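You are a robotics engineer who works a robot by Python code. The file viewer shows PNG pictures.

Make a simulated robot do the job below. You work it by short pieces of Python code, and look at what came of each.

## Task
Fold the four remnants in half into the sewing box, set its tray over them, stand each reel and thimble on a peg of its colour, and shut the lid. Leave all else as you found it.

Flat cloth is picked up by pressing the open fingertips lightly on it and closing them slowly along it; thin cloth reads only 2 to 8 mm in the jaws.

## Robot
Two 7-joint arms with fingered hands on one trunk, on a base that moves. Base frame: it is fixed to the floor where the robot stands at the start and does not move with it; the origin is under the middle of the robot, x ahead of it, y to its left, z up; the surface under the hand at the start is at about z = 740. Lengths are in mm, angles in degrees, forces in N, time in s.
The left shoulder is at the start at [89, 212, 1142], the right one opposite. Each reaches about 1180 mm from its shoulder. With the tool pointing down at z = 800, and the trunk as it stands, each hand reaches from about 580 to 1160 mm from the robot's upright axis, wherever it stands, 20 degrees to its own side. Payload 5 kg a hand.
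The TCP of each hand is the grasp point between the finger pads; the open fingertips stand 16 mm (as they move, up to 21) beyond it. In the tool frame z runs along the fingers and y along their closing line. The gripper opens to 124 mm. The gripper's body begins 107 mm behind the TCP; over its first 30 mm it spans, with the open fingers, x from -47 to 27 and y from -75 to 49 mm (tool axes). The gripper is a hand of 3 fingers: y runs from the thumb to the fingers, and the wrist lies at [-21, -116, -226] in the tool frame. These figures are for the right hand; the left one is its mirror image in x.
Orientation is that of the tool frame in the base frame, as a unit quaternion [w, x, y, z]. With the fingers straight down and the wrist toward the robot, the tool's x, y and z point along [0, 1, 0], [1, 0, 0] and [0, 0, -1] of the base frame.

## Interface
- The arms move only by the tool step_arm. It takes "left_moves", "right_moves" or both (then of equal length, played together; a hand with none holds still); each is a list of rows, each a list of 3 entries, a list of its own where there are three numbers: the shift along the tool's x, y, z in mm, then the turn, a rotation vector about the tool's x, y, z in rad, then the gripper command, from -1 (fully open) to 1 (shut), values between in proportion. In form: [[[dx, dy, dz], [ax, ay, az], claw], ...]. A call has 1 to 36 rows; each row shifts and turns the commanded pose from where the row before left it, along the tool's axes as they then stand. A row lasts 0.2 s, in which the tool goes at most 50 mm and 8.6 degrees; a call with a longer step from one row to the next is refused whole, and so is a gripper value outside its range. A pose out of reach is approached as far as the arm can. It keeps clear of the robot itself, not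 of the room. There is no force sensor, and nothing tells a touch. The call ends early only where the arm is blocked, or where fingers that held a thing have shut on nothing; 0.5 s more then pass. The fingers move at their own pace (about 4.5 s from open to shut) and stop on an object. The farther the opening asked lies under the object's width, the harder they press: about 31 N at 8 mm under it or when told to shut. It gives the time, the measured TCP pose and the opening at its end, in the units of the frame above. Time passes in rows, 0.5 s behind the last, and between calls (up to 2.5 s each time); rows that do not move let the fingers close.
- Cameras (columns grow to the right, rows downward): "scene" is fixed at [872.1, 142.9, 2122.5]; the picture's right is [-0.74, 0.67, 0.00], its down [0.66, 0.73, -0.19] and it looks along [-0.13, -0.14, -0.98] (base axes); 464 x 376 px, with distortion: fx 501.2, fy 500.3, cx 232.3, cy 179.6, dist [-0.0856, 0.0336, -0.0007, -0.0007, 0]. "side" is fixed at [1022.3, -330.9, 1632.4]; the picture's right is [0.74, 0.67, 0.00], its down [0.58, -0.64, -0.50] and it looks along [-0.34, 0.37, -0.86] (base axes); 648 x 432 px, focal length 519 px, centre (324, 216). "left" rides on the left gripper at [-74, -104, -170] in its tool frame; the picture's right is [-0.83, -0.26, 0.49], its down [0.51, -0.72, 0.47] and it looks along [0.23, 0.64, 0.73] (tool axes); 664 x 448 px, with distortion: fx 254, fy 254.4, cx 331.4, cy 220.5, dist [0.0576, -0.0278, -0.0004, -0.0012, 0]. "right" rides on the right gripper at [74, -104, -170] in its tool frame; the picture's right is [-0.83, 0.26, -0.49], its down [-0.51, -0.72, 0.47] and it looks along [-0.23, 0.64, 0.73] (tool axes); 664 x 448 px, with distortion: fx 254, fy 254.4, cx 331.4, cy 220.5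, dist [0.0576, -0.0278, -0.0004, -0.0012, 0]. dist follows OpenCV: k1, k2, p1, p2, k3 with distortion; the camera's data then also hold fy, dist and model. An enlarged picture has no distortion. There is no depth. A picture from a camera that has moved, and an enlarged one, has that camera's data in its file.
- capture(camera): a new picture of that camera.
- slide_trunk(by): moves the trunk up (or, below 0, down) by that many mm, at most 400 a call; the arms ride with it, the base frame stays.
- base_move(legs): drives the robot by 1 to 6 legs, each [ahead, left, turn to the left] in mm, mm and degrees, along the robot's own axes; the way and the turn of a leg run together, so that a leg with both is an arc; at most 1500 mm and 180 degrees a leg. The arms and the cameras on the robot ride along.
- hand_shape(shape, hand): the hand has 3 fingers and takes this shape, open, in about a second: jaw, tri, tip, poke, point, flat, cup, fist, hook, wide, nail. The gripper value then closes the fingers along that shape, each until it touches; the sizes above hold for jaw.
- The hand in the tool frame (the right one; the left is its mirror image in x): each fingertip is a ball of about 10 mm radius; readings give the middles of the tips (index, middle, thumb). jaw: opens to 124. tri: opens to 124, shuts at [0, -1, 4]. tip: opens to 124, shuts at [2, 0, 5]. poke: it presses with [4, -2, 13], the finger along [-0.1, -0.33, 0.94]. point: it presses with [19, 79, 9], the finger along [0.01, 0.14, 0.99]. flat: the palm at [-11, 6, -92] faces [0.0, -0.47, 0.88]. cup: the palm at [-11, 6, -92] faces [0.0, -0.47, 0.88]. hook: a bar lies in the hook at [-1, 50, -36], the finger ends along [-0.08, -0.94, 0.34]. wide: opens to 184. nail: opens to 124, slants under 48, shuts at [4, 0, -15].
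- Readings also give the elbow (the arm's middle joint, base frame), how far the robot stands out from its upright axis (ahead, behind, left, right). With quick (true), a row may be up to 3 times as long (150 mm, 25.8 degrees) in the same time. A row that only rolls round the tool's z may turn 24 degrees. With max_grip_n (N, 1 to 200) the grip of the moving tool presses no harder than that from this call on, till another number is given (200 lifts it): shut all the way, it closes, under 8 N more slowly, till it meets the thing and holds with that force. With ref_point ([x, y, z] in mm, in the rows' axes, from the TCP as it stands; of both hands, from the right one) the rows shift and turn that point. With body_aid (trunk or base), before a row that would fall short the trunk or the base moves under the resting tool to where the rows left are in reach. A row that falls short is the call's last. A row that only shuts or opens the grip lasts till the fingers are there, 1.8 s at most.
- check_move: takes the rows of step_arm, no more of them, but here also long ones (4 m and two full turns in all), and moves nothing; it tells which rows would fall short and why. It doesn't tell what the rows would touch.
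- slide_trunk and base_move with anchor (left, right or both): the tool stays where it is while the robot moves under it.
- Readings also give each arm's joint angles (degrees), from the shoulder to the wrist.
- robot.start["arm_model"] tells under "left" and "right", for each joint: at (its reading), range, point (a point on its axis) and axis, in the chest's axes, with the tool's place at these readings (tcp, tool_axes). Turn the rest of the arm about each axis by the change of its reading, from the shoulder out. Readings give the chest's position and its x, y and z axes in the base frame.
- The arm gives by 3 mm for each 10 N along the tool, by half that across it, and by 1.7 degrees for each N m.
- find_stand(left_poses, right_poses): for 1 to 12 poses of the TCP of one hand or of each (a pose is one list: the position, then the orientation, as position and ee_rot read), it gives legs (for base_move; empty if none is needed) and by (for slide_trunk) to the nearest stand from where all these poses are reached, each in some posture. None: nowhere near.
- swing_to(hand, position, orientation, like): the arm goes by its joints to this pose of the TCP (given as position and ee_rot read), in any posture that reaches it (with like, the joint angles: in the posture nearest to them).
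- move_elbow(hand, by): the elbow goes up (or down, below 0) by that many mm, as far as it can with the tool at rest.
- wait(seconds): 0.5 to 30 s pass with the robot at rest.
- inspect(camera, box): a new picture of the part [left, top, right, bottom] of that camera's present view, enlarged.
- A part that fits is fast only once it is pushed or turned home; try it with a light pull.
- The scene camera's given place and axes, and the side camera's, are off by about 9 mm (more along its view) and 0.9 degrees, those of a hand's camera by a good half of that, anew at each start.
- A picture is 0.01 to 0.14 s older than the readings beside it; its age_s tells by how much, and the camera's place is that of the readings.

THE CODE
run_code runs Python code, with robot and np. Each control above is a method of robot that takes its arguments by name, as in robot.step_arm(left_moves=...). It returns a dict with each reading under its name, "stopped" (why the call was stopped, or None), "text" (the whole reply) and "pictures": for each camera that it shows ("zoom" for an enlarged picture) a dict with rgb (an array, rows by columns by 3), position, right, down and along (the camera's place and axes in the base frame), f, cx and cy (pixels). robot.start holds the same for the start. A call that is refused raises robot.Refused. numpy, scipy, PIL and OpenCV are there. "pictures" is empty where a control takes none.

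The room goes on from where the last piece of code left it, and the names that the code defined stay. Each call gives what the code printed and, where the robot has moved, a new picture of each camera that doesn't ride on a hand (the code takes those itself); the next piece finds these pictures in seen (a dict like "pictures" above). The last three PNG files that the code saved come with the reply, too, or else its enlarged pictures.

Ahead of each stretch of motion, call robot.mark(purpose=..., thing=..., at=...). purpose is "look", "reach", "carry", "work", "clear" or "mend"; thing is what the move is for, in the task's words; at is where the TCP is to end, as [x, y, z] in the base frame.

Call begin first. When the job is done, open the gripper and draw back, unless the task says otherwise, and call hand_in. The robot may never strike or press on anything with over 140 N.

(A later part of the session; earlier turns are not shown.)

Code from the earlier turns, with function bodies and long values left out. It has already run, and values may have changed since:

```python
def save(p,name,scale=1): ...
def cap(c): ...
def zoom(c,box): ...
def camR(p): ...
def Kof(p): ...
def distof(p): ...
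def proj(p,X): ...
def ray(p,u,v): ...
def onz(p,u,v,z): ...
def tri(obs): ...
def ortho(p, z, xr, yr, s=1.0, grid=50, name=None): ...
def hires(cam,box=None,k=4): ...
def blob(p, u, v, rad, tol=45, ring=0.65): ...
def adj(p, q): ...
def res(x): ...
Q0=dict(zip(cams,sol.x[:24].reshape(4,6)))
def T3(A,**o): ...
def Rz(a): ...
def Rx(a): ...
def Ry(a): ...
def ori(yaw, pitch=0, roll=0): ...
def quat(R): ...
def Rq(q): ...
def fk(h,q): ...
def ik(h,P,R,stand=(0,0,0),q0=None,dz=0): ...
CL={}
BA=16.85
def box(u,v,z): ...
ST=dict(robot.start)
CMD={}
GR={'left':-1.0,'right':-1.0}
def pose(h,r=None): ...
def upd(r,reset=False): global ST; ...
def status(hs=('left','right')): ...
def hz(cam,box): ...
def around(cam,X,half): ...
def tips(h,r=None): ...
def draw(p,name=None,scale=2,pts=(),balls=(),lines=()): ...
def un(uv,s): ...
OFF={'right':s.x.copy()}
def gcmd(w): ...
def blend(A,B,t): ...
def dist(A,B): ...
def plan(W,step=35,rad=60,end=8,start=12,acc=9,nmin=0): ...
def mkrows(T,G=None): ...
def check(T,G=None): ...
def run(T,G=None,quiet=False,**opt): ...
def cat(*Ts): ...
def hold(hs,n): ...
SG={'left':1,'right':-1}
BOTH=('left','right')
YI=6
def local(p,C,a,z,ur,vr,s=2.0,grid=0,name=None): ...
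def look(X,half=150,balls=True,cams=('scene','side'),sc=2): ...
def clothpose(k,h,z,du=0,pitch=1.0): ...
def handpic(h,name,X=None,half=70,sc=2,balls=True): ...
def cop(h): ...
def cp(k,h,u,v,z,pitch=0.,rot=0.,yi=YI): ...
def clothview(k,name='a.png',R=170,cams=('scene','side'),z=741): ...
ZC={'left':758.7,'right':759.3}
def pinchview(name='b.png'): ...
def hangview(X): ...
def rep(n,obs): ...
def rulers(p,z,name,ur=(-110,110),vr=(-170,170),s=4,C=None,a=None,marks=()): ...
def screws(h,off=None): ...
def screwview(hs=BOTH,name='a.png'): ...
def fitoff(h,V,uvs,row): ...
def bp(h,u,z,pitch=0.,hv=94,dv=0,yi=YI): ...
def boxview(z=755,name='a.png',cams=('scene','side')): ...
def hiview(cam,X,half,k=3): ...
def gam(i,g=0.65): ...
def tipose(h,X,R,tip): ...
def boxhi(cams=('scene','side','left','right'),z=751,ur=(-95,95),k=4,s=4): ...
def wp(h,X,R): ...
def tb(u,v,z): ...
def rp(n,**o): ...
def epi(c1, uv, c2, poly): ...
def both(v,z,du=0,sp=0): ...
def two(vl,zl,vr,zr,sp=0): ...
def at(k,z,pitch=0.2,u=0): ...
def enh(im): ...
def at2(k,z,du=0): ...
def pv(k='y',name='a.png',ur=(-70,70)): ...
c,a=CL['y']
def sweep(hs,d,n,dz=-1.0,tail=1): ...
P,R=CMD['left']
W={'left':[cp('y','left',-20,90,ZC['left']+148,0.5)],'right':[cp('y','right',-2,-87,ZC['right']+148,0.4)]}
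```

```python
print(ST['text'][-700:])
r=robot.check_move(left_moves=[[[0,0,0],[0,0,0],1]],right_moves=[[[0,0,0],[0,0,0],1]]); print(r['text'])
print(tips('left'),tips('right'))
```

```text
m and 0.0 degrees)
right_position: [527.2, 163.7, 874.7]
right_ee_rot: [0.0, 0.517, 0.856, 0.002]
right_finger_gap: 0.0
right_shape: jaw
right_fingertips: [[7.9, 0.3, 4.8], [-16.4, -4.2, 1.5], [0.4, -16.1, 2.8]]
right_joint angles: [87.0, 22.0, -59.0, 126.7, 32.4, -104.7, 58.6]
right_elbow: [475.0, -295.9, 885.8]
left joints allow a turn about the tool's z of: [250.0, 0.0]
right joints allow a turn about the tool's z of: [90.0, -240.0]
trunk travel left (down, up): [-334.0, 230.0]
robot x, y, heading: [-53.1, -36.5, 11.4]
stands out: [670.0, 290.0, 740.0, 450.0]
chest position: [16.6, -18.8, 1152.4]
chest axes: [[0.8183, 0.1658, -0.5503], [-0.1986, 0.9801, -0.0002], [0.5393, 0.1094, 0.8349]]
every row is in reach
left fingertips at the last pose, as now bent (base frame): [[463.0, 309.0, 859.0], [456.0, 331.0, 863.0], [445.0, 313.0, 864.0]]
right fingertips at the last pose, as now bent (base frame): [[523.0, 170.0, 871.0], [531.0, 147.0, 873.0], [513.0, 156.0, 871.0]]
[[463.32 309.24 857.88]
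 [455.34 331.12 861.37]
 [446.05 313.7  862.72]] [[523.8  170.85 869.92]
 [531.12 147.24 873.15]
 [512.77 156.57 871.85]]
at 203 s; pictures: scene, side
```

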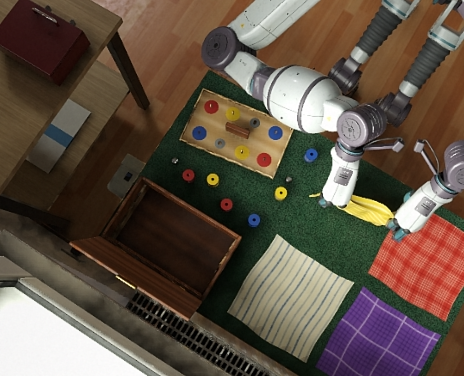

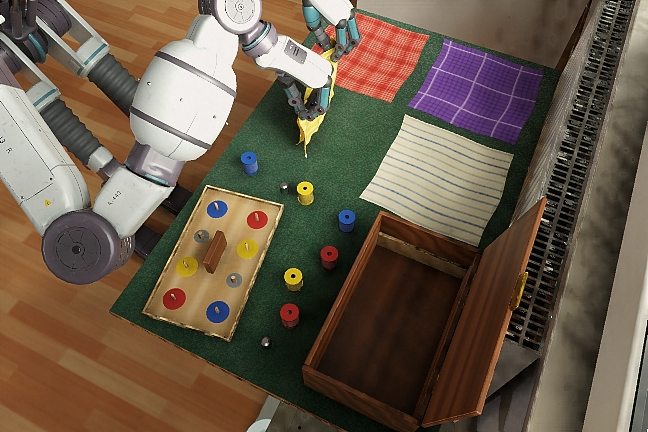

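```python
print(ST['text'][:900]); print([k for k in ST])
VV={'side':around('side',c+[0,0,80],170),'scene':around('scene',c+[0,0,80],170),'left':adj(cap('left'),Q0['left']),'right':adj(cap('right'),Q0['right'])}
draw(VV['side'],'a.png',2); draw(around('left',c+Rz(a)@[-10,-40,60],110),'b.png',2); draw(around('right',c+Rz(a)@[-10,40,60],110),'c.png',2)
```

```text
clock: 198.8
left_position: [443.7, 311.7, 862.9]
left_ee_rot: [0.004, 0.605, 0.796, 0.002]
left_finger_gap: 8.1
left_shape: jaw
left_fingertips: [[-7.6, 18.2, 5.2], [15.6, 16.4, 1.6], [1.3, 2.8, 0.2]]
left_joint angles: [100.6, 72.4, -74.8, 143.9, 44.4, -81.8, 76.8]
left_elbow: [67.0, 662.0, 1080.9]
left hand out of reach, approached as far as the arm can: row 9 (row 9: joint 4 at its end (1 is at the shoulder); short by 11.0 mm and 0.0 degrees)
right_position: [527.2, 163.7, 874.7]
right_ee_rot: [0.0, 0.517, 0.856, 0.002]
right_finger_gap: 0.0
right_shape: jaw
right_fingertips: [[7.9, 0.3, 4.8], [-16.4, -4.2, 1.5], [0.4, -16.1, 2.8]]
right_joint angles: [87.0, 22.0, -59.0, 126.7, 32.4, -104.7, 58.6]
right_elbow: [475.0, -295.9, 885.8]
left joints allow a turn about the tool's z of: [250.0, 0.0]
right joints allow a turn about the tool's z of: [90.0, -240.0]
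trunk travel left (down, up)
['stopped', 'text', 'clock', 'left_position', 'left_ee_rot', 'left_finger_gap', 'left_shape', 'left_fingertips', 'left_joint angles', 'left_elbow', 'right_position', 'right_ee_rot', 'right_finger_gap', 'right_shape', 'right_fingertips', 'right_joint angles', 'right_elbow', 'trunk travel left (down, up)', 'robot x, y, heading', 'stands out', 'chest position', 'chest axes', 'pictures', 'arm_model', "left joints allow a turn about the tool's z of", "right joints allow a turn about the tool's z of", 'stopped in row 1 (left hand)', 'stopped in row 6 (right hand)', 'left hand out of reach, approached as far as the arm can']
at 206 s; pictures: a.png, b.png, c.png
```

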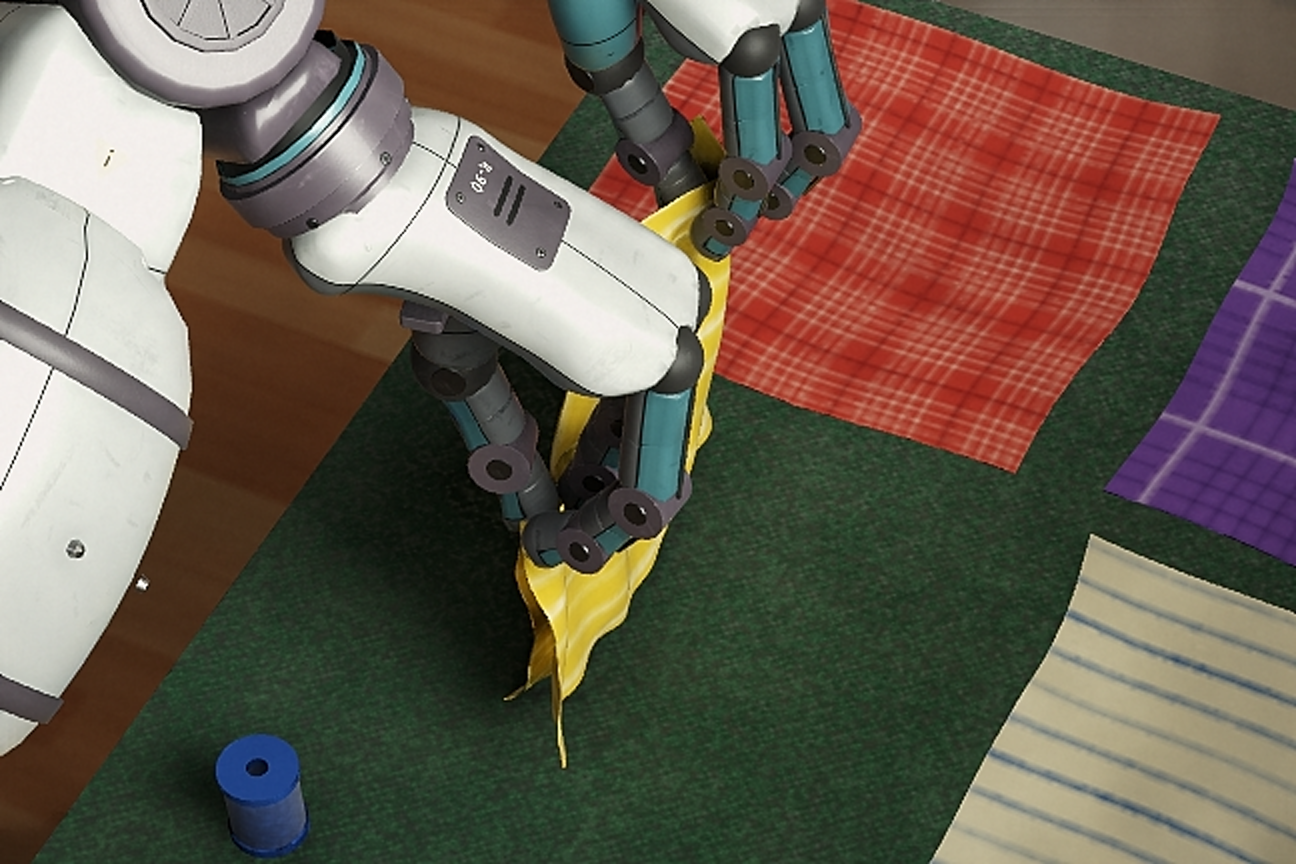

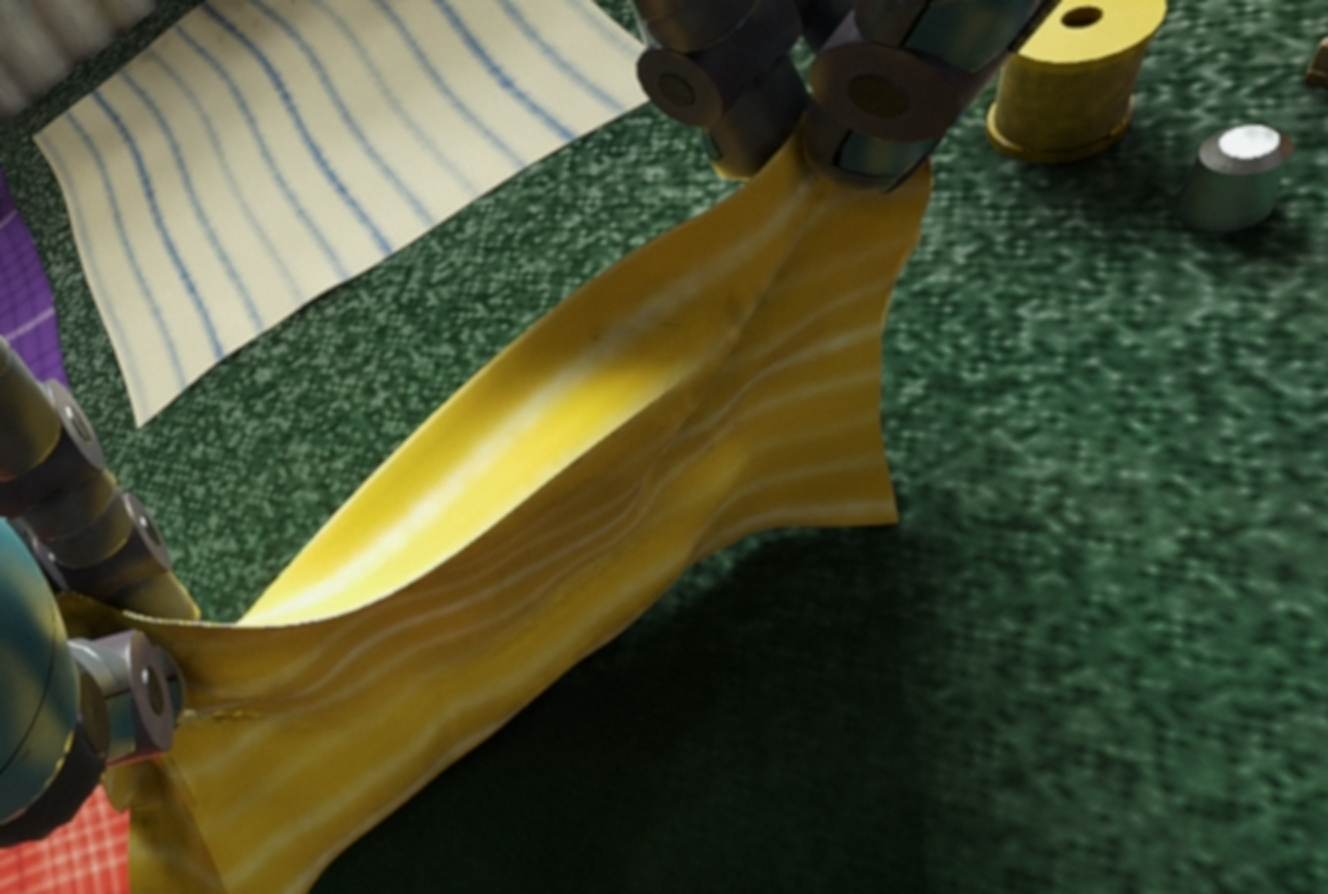

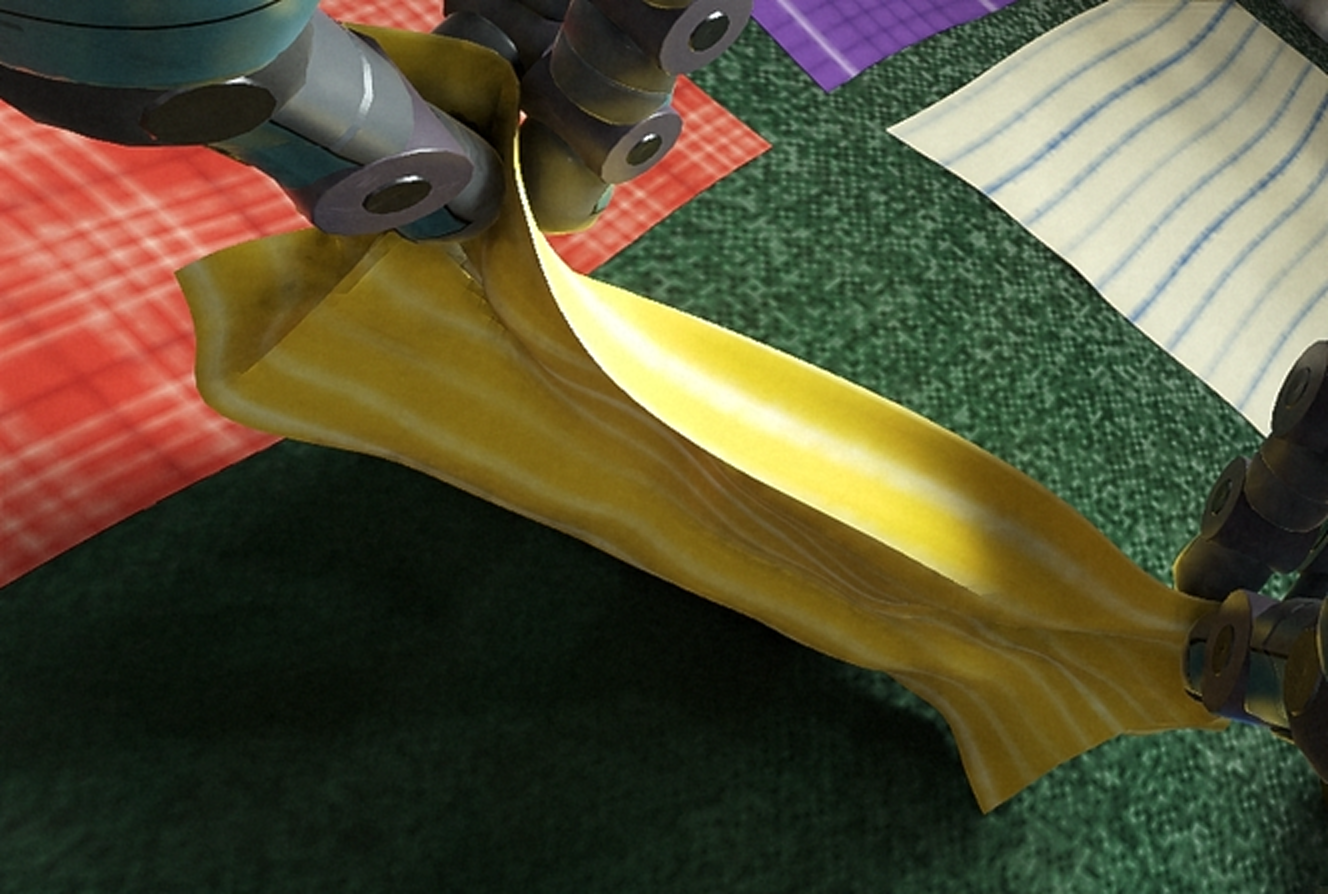

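```python
def run(T,G=None,quiet=False,**opt):
    kw=mkrows(T,G); n=len(list(kw.values())[0]); k=int(np.ceil(n/36)); cuts=np.linspace(0,n,k+1).round().astype(int)
    for a_,b_ in zip(cuts[:-1],cuts[1:]):
        r=robot.step_arm(**{m:v[a_:b_] for m,v in kw.items()},**opt)
        for h in T: CMD[h]=T[h][b_-1]; GR[h]=kw[h+'_moves'][b_-1][2]
        upd(r)
        if r['stopped']: print('STOPPED',r['stopped']); break
        if 'out of reach' in r['text']:
            print([l for l in r['text'].split('\n') if 'reach' in l]); upd(r,reset=True); r['stopped']='short'; break
    if not quiet: status(list(T))
    return r
CMD['left']=(pose('left')[0]+[0,0,1.0],CMD['left'][1]); CMD['right']=(pose('right')[0]+[-0.6,-0.6,0.6],CMD['right'][1])
GO={'left':(10,84),'right':(-8,-97)}   # grip's offset along y, place across the box
def bx(u,z,pitch=0.,dv=0):
    o={}
    for h in BOTH:
        R=ori(BA-SG[h]*YI,pitch); o[h]=(box(u,GO[h][1]+dv,z)-OFF[h]-R[:,1]*GO[h][0],R)
    return o
def way(W,**k): return plan({h:[w[h] for w in W] for h in W[0]},**k)
W=[{'left':cp('y','left',35,92,912,1),'right':cp('y','right',53,-89,912,1)},bx(-235,932,3,dv=170),bx(-165,930,5),bx(-45,905,8)]
T=way(W,step=32,rad=60,start=6,acc=5,end=8); r=check(T)
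if 'every row' in r['text']:
    robot.mark(purpose='carry',thing='yellow remnant',at=bx(40,774,18)['left'][0].tolist())
    run(T); hangview(box(-60,0,860))
```

```text
24 rows: every row is in reach
left fingertips at the last pose, as now bent (base frame): [[848.0, 24.0, 902.0], [842.0, 46.0, 906.0], [830.0, 28.0, 905.0]]
right fingertips at the last pose, as now bent (base frame): [[896.0, -126.0, 901.0], [901.0, -149.0, 904.0], [884.0, -139.0, 900.0]]
t 210.8 stopped None base [-53.1, -36.5, 11.4] chest [16.7, -18.9, 1153.2]
  left [828.2  26.7 905.1] meas-cmd [-0.51 -1.19 -0.91] rot [ 0.05  0.19 -0.19] gap 8.1 tips [[-7.6, 18.2, 5.2], [15.6, 16.4, 1.6], [1.3, 2.8, 0.2]] q [113.0, 16.0, -79.0, 88.0, 37.0, -81.0, 70.0]
  right [ 898.3 -132.7  905. ] meas-cmd [ 0.7   0.4  -2.71] rot [-0.05  0.38  0.13] gap 0.0 tips [[7.9, 0.3, 4.8], [-16.4, -4.2, 1.5], [0.4, -16.1, 2.8]] q [89.0, 43.0, -40.0, 91.0, 49.0, -70.0, 19.0]
at 212 s; pictures: scene, side, a.png, b.png, c.png
```

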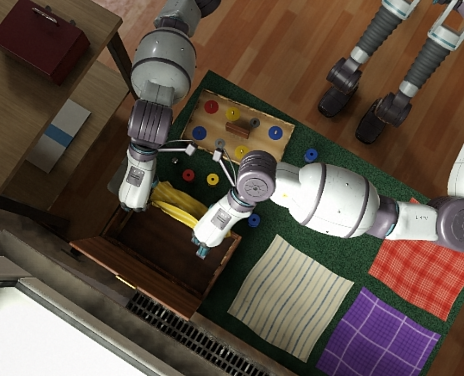

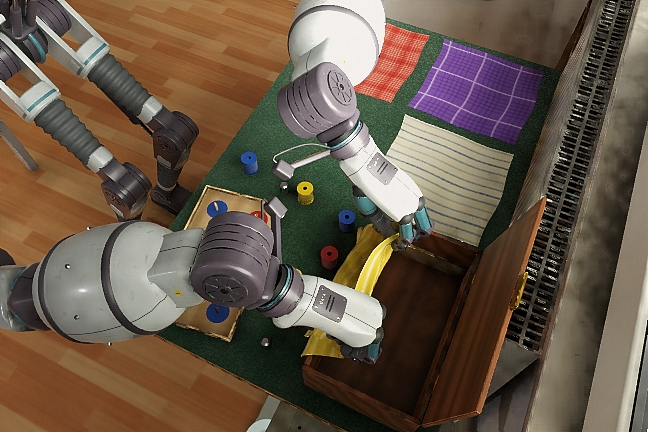

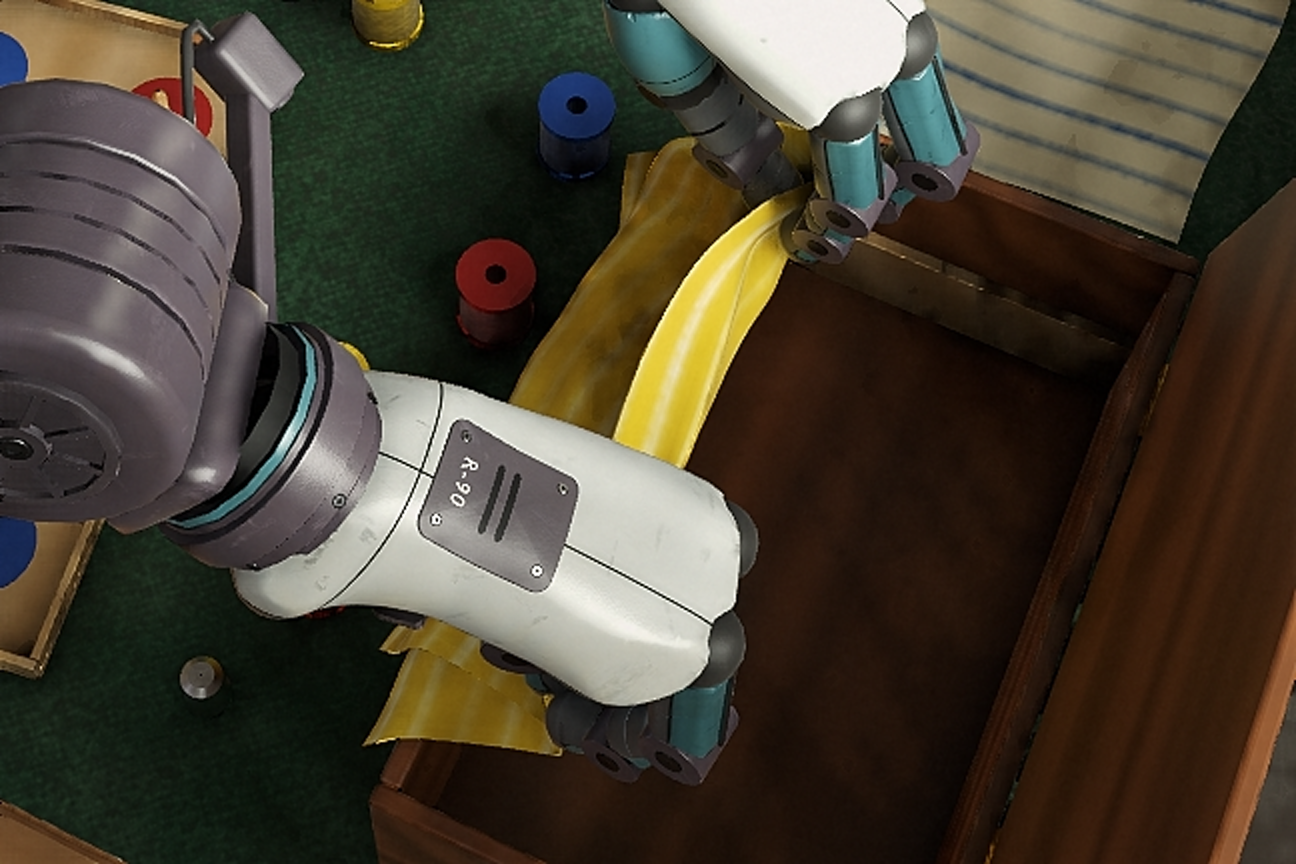

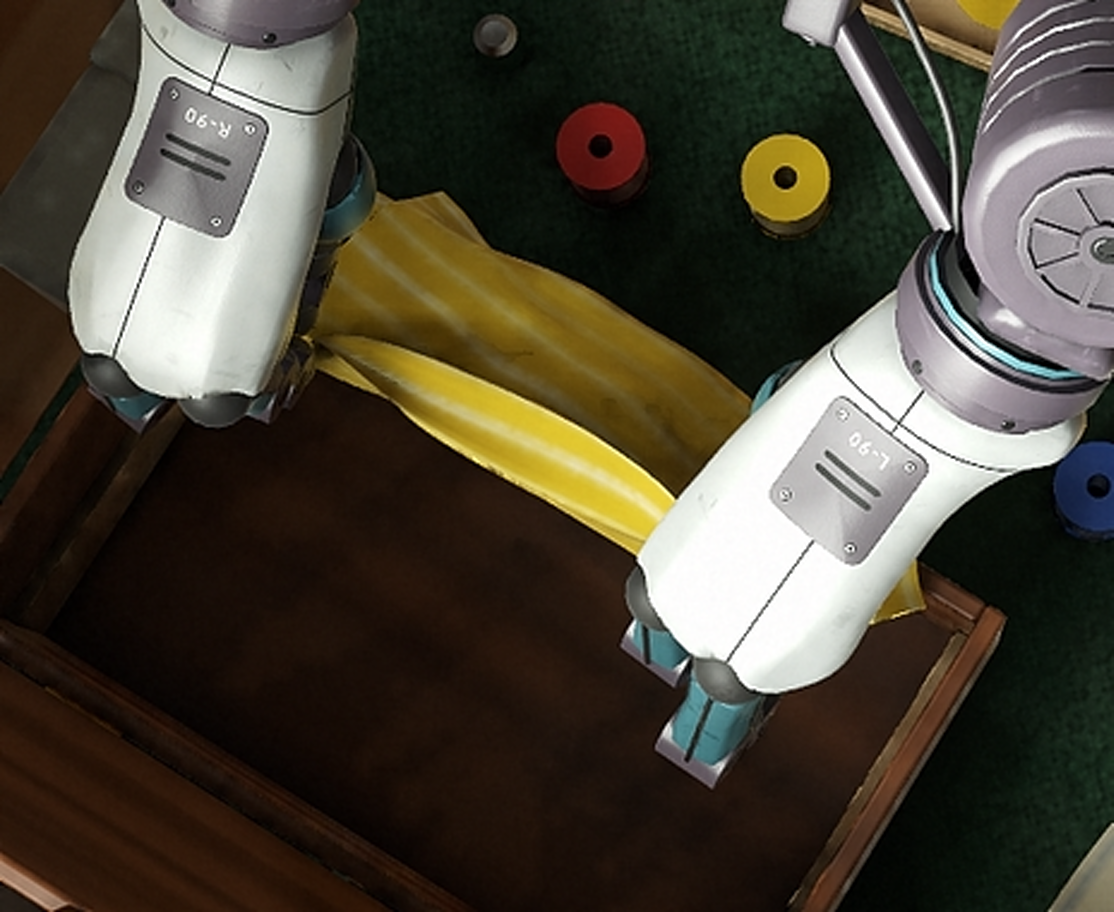

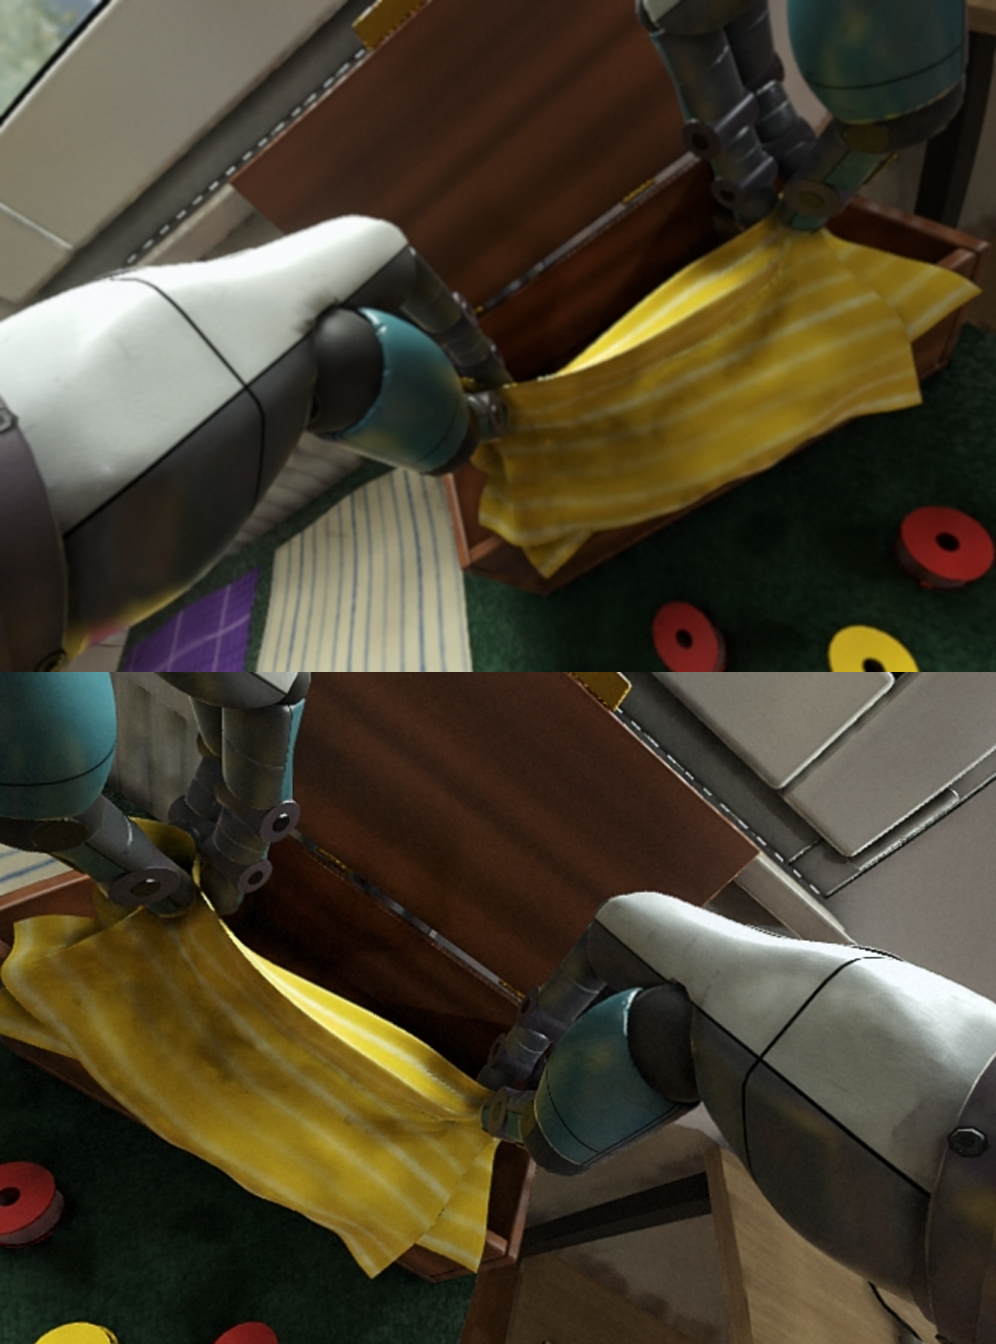

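```python
W=[bx(-16,865,8),bx(-5,812,10),bx(16,786,14),bx(42,774,19)]
T=way(W,step=16,rad=25,start=6,acc=4,end=4); r=check(T)
if 'every row' in r['text']:
    run(T); hangview(box(0,0,780)); boxview(name='b.png')
```

```text
14 rows: every row is in reach
left fingertips at the last pose, as now bent (base frame): [[931.0, 49.0, 773.0], [925.0, 71.0, 776.0], [913.0, 53.0, 772.0]]
right fingertips at the last pose, as now bent (base frame): [[979.0, -100.0, 772.0], [984.0, -124.0, 773.0], [968.0, -113.0, 768.0]]
t 217.7 stopped None base [-53.1, -36.5, 11.4] chest [16.1, -18.8, 1152.8]
  left [911.3  52.2 772. ] meas-cmd [-1.11 -0.99 -1.14] rot [-0.2  -0.06 -0.27] gap 8.1 tips [[-7.6, 18.2, 5.2], [15.6, 16.4, 1.6], [1.3, 2.8, 0.2]] q [105.0, 13.0, -85.0, 74.0, 19.0, -63.0, 76.0]
  right [ 980.7 -107.   776.8] meas-cmd [ 0.17  1.02 -1.4 ] rot [0.29 0.38 0.19] gap 0.0 tips [[7.9, 0.3, 4.8], [-16.4, -4.2, 1.5], [-1.0, -15.2, 2.2]] q [82.0, 36.0, -40.0, 76.0, 41.0, -45.0, 14.0]
at 220 s; pictures: scene, side, a.png, c.png, b.png
```

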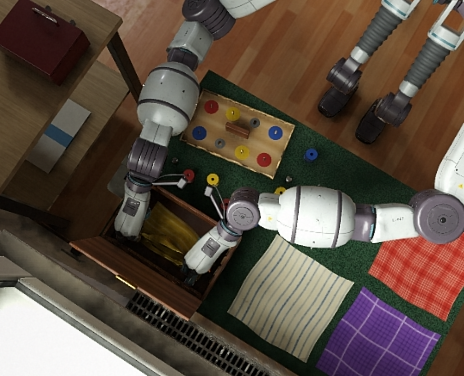

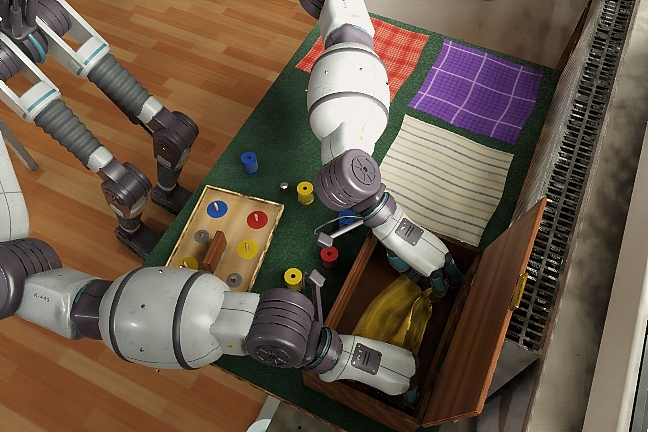

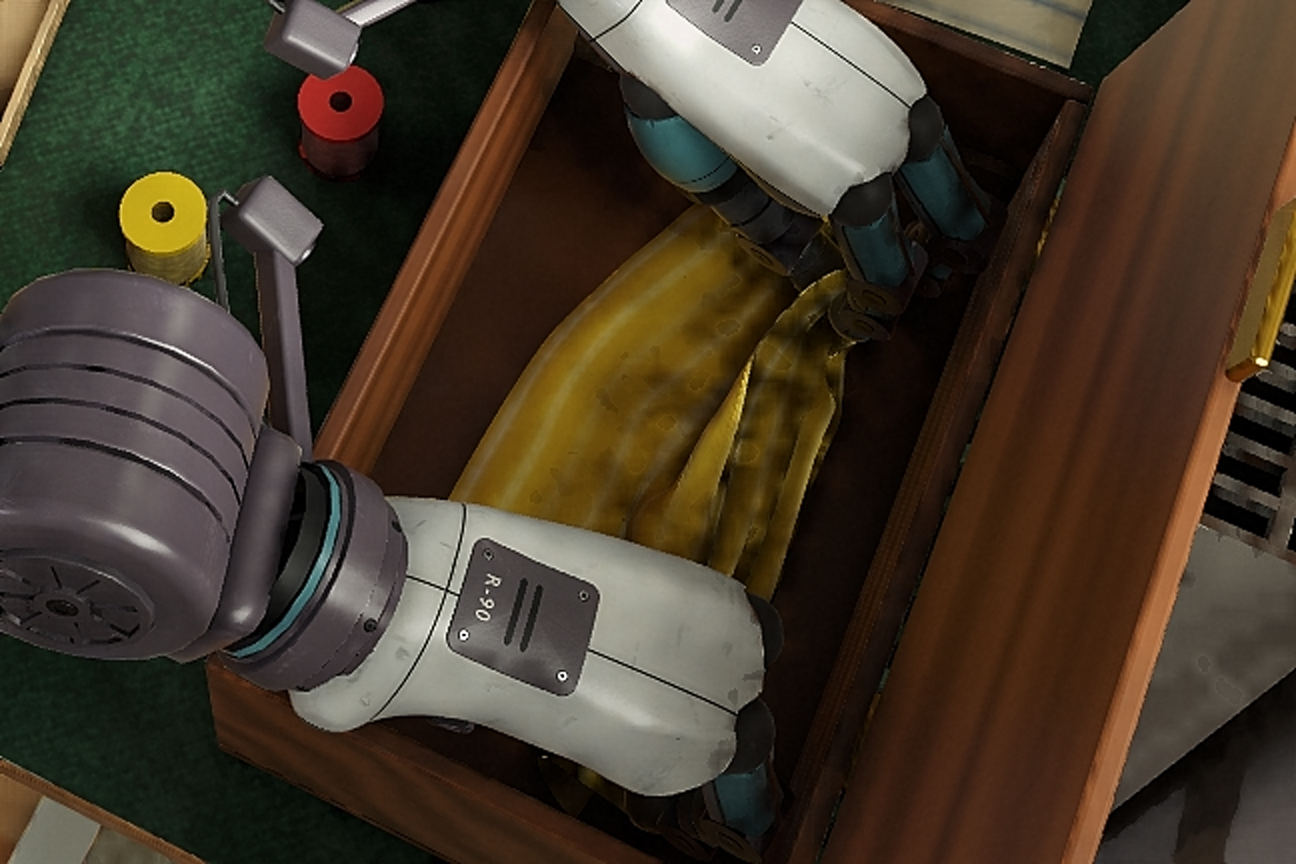

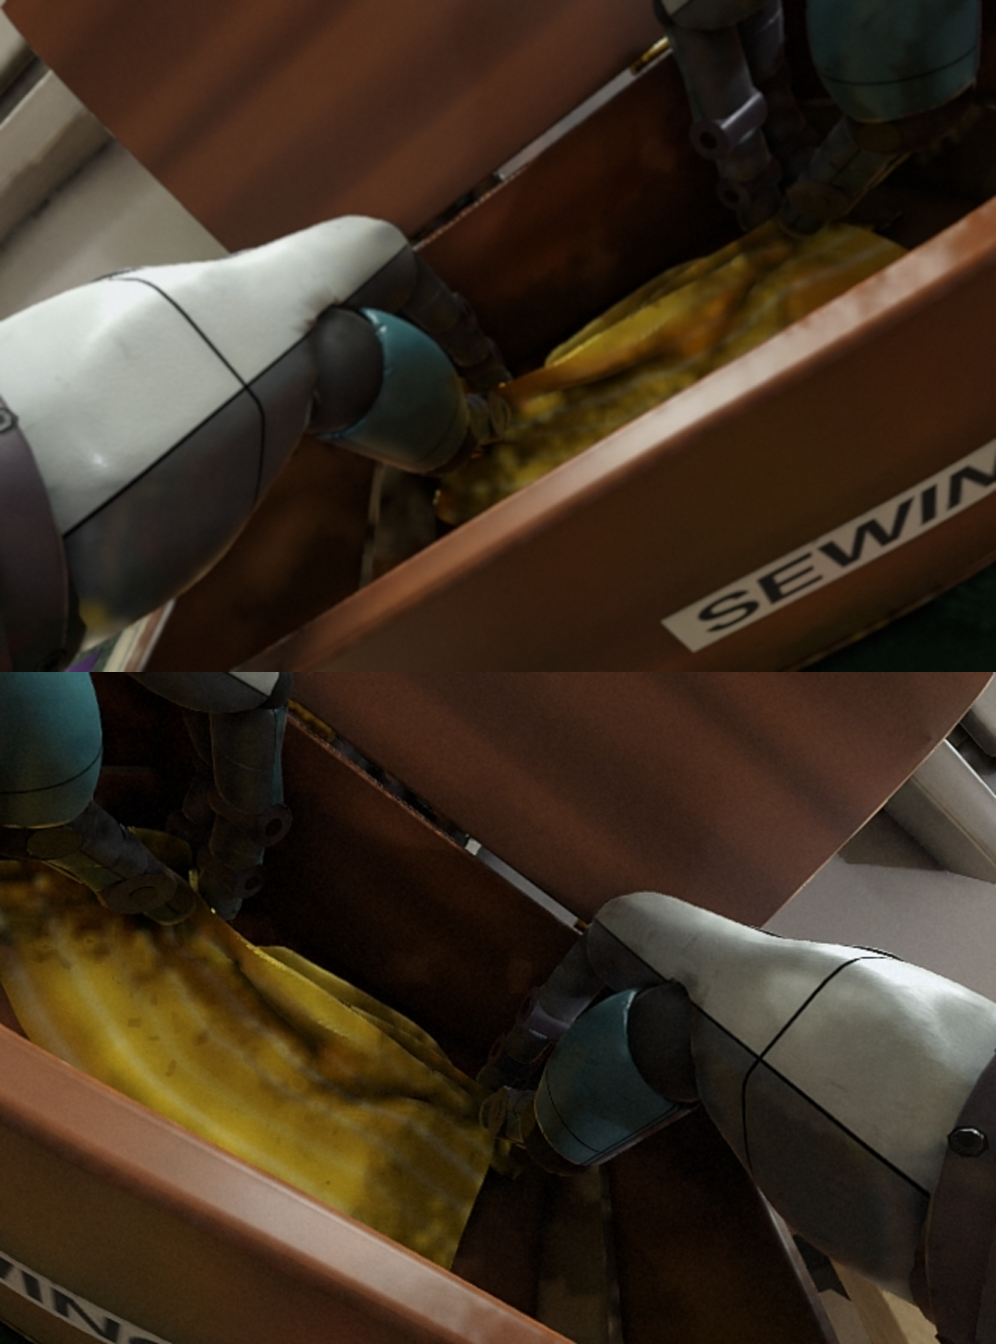

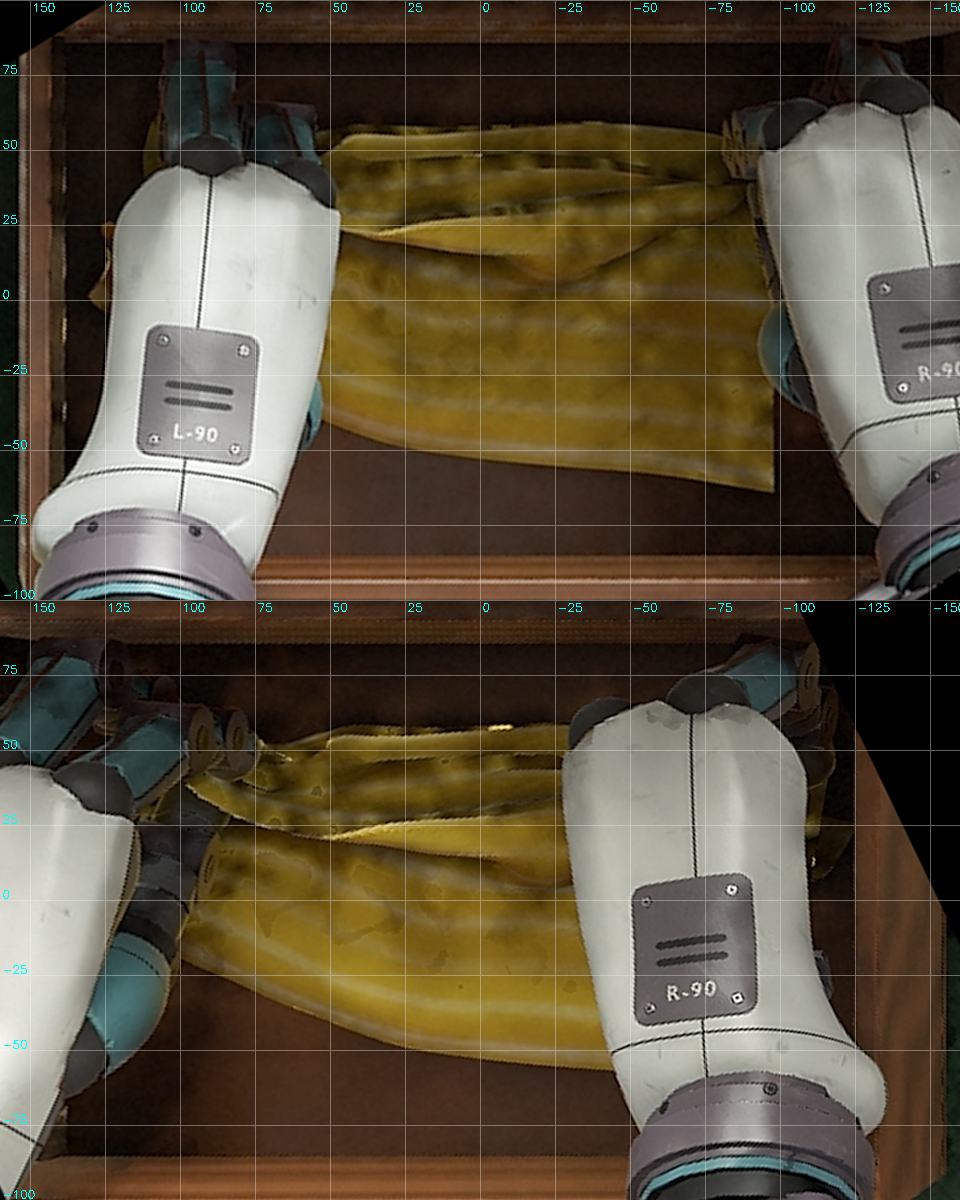

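```python
W=[bx(22,815,12),bx(-15,868,6),bx(-58,888,2)]
T=way(W,step=18,rad=30,start=6,acc=4,end=3); r=check(T)
if 'every row' in r['text']:
    robot.mark(purpose='mend',thing='yellow remnant: lay it again',at=W[-1]['left'][0].tolist())
    run(T); hangview(box(-40,0,820))
```

```text
14 rows: every row is in reach
left fingertips at the last pose, as now bent (base frame): [[835.0, 20.0, 885.0], [829.0, 42.0, 889.0], [817.0, 25.0, 889.0]]
right fingertips at the last pose, as now bent (base frame): [[883.0, -129.0, 884.0], [889.0, -153.0, 887.0], [873.0, -144.0, 885.0]]
t 223.6 stopped None base [-53.1, -36.5, 11.4] chest [16.6, -19.0, 1153.1]
  left [815.6  23.3 889.3] meas-cmd [-0.58 -0.81 -0.75] rot [-0.06  0.37  0.02] gap 7.8 tips [[-7.6, 18.2, 5.2], [15.6, 16.4, 1.6], [1.3, 2.8, 0.2]] q [113.0, 15.0, -79.0, 86.0, 43.0, -83.0, 68.0]
  right [ 886.4 -136.1  887.9] meas-cmd [ 1.17  0.74 -1.98] rot [ 0.37  0.26 -0.25] gap 0.0 tips [[7.9, 0.3, 4.8], [-16.4, -4.2, 1.5], [-1.0, -15.2, 2.2]] q [90.0, 42.0, -41.0, 89.0, 51.0, -75.0, 19.0]
at 225 s; pictures: scene, side, a.png, b.png, c.png
```

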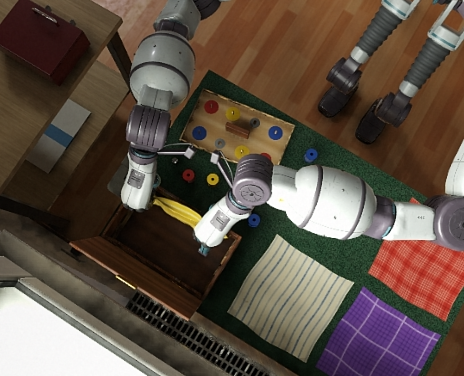

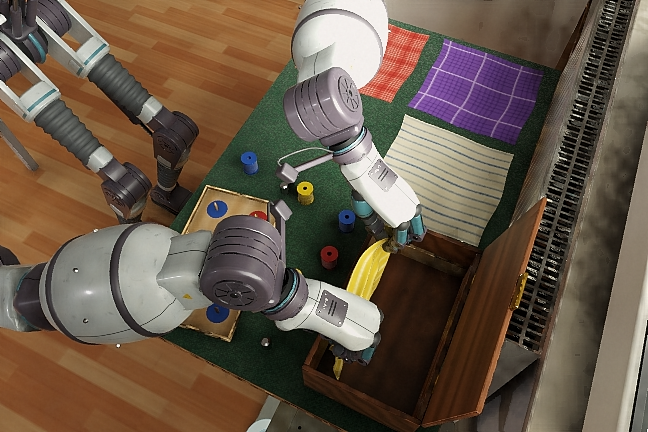

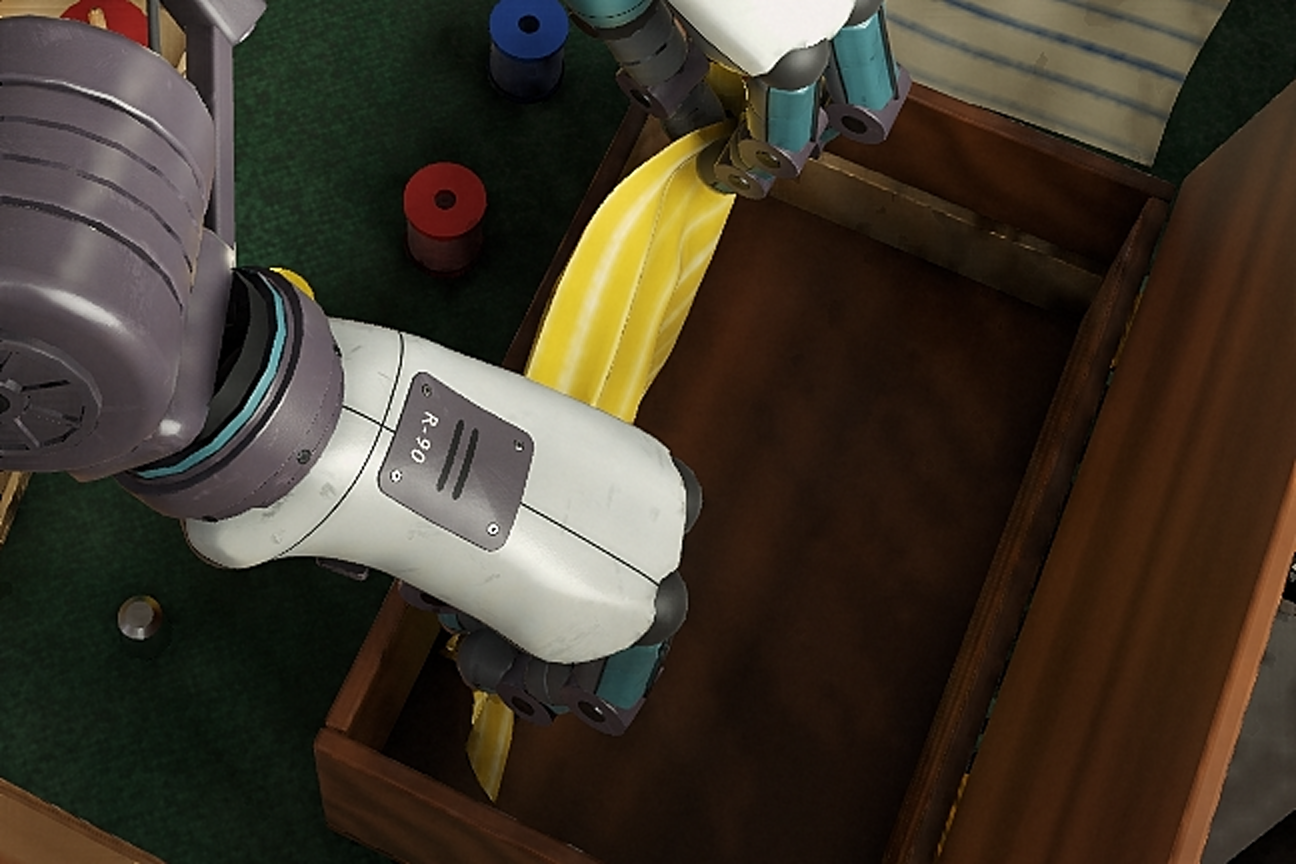

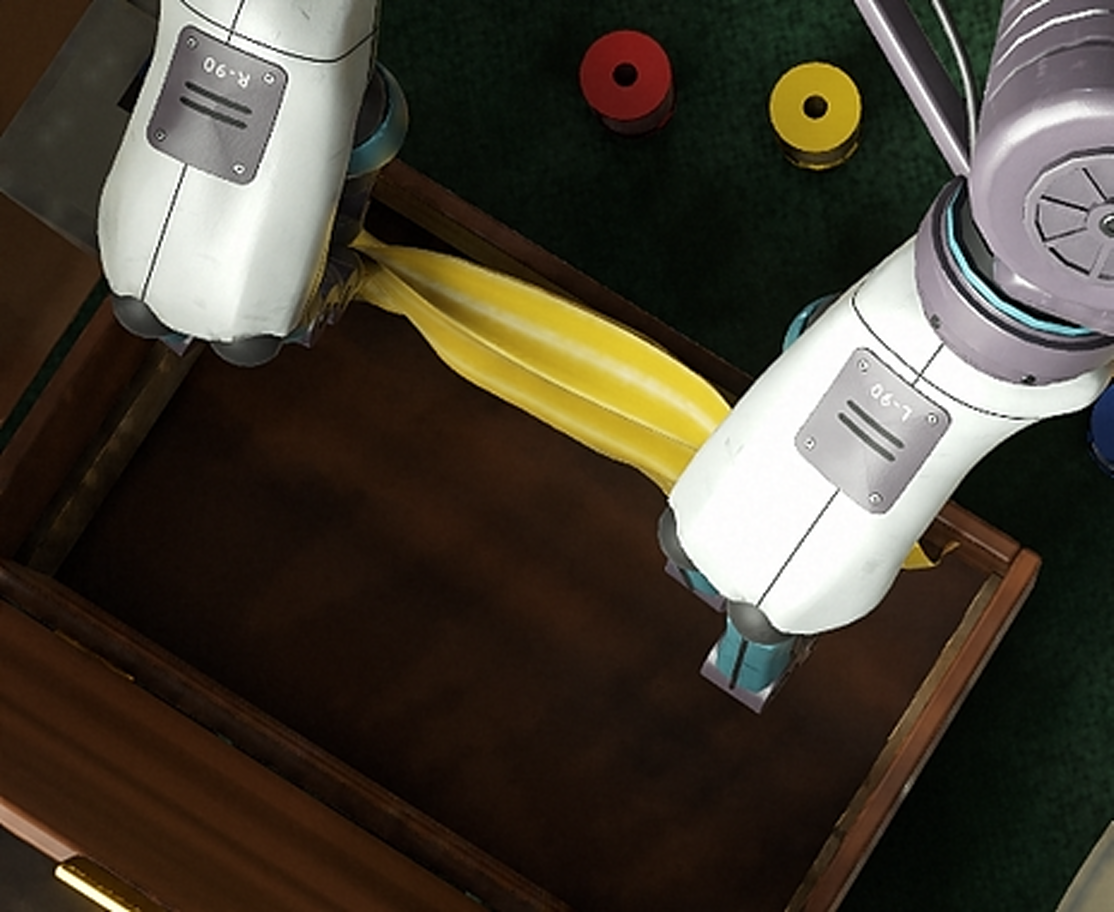

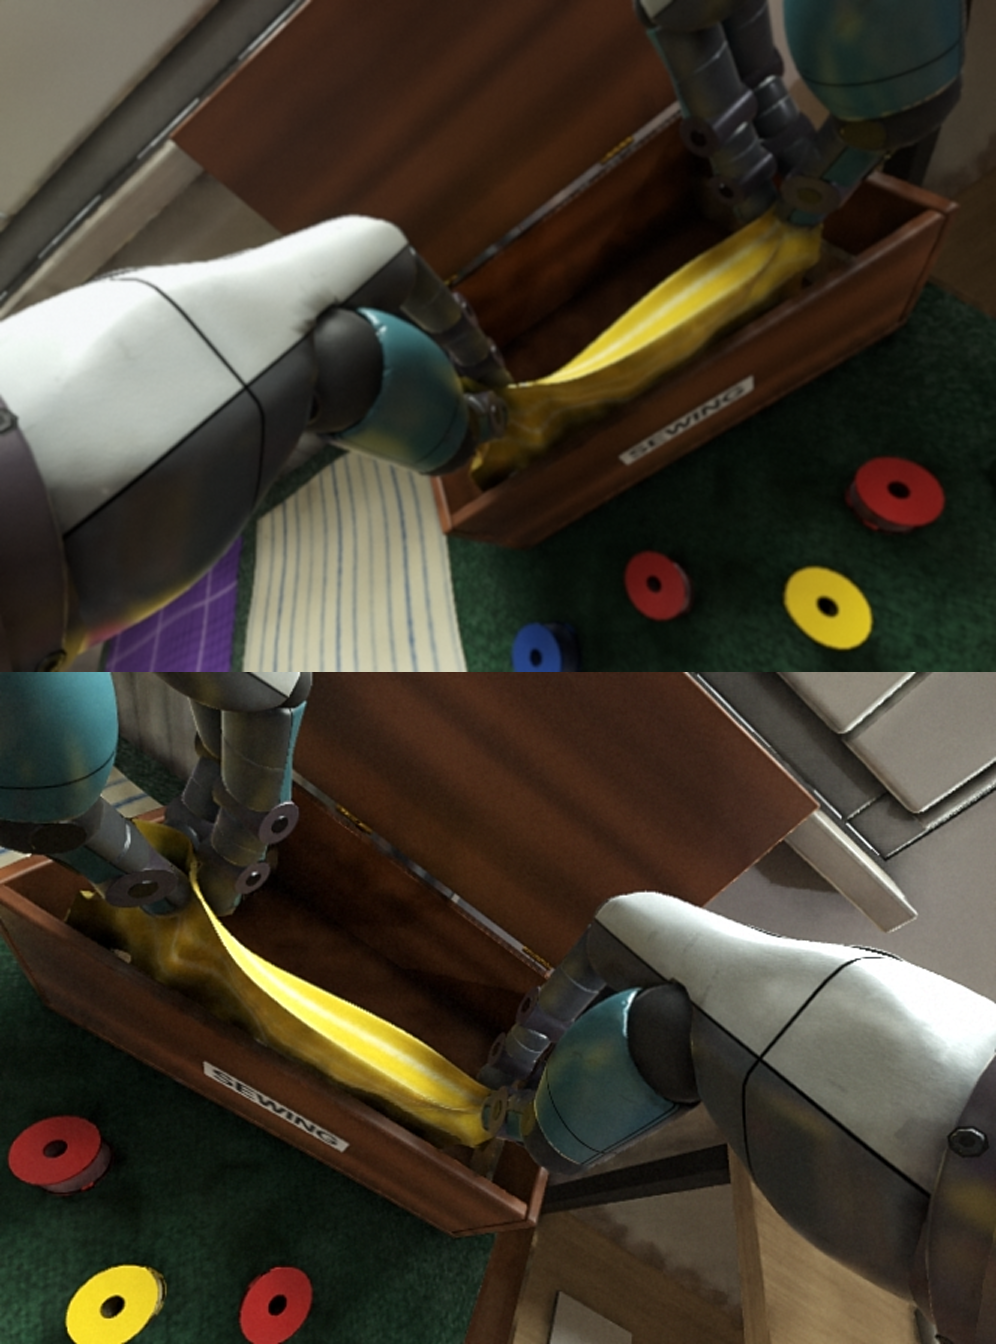

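```python
GO={'left':(10,88),'right':(-8,-97)}
W=[bx(-60,864,0),bx(-40,837,3),bx(-15,810,7),bx(18,787,13),bx(43,773,19)]
T=way(W,step=13,rad=12,start=5,acc=4,end=4); r=check(T)
if 'every row' in r['text']:
    robot.mark(purpose='carry',thing='yellow remnant',at=W[-1]['left'][0].tolist())
    run(T); hangview(box(0,0,780)); boxview(name='b.png')
```

```text
16 rows: every row is in reach
left fingertips at the last pose, as now bent (base frame): [[931.0, 53.0, 771.0], [925.0, 75.0, 775.0], [913.0, 58.0, 771.0]]
right fingertips at the last pose, as now bent (base frame): [[980.0, -100.0, 771.0], [985.0, -124.0, 772.0], [970.0, -114.0, 768.0]]
t 228.7 stopped None base [-53.1, -36.5, 11.4] chest [16.0, -19.0, 1152.6]
  left [910.9  55.9 771.6] meas-cmd [-1.31 -1.41 -0.54] rot [-0.07 -0.05 -0.09] gap 7.8 tips [[-7.6, 18.2, 5.2], [15.6, 16.4, 1.6], [1.3, 2.8, 0.2]] q [105.0, 13.0, -85.0, 74.0, 18.0, -63.0, 76.0]
  right [ 981.2 -106.4  775.6] meas-cmd [-0.29  1.33 -1.6 ] rot [0.34 0.21 0.13] gap 0.0 tips [[7.9, 0.3, 4.8], [-16.4, -4.2, 1.5], [-1.0, -15.2, 2.2]] q [82.0, 36.0, -41.0, 76.0, 41.0, -45.0, 15.0]
at 231 s; pictures: scene, side, a.png, c.png, b.png
```

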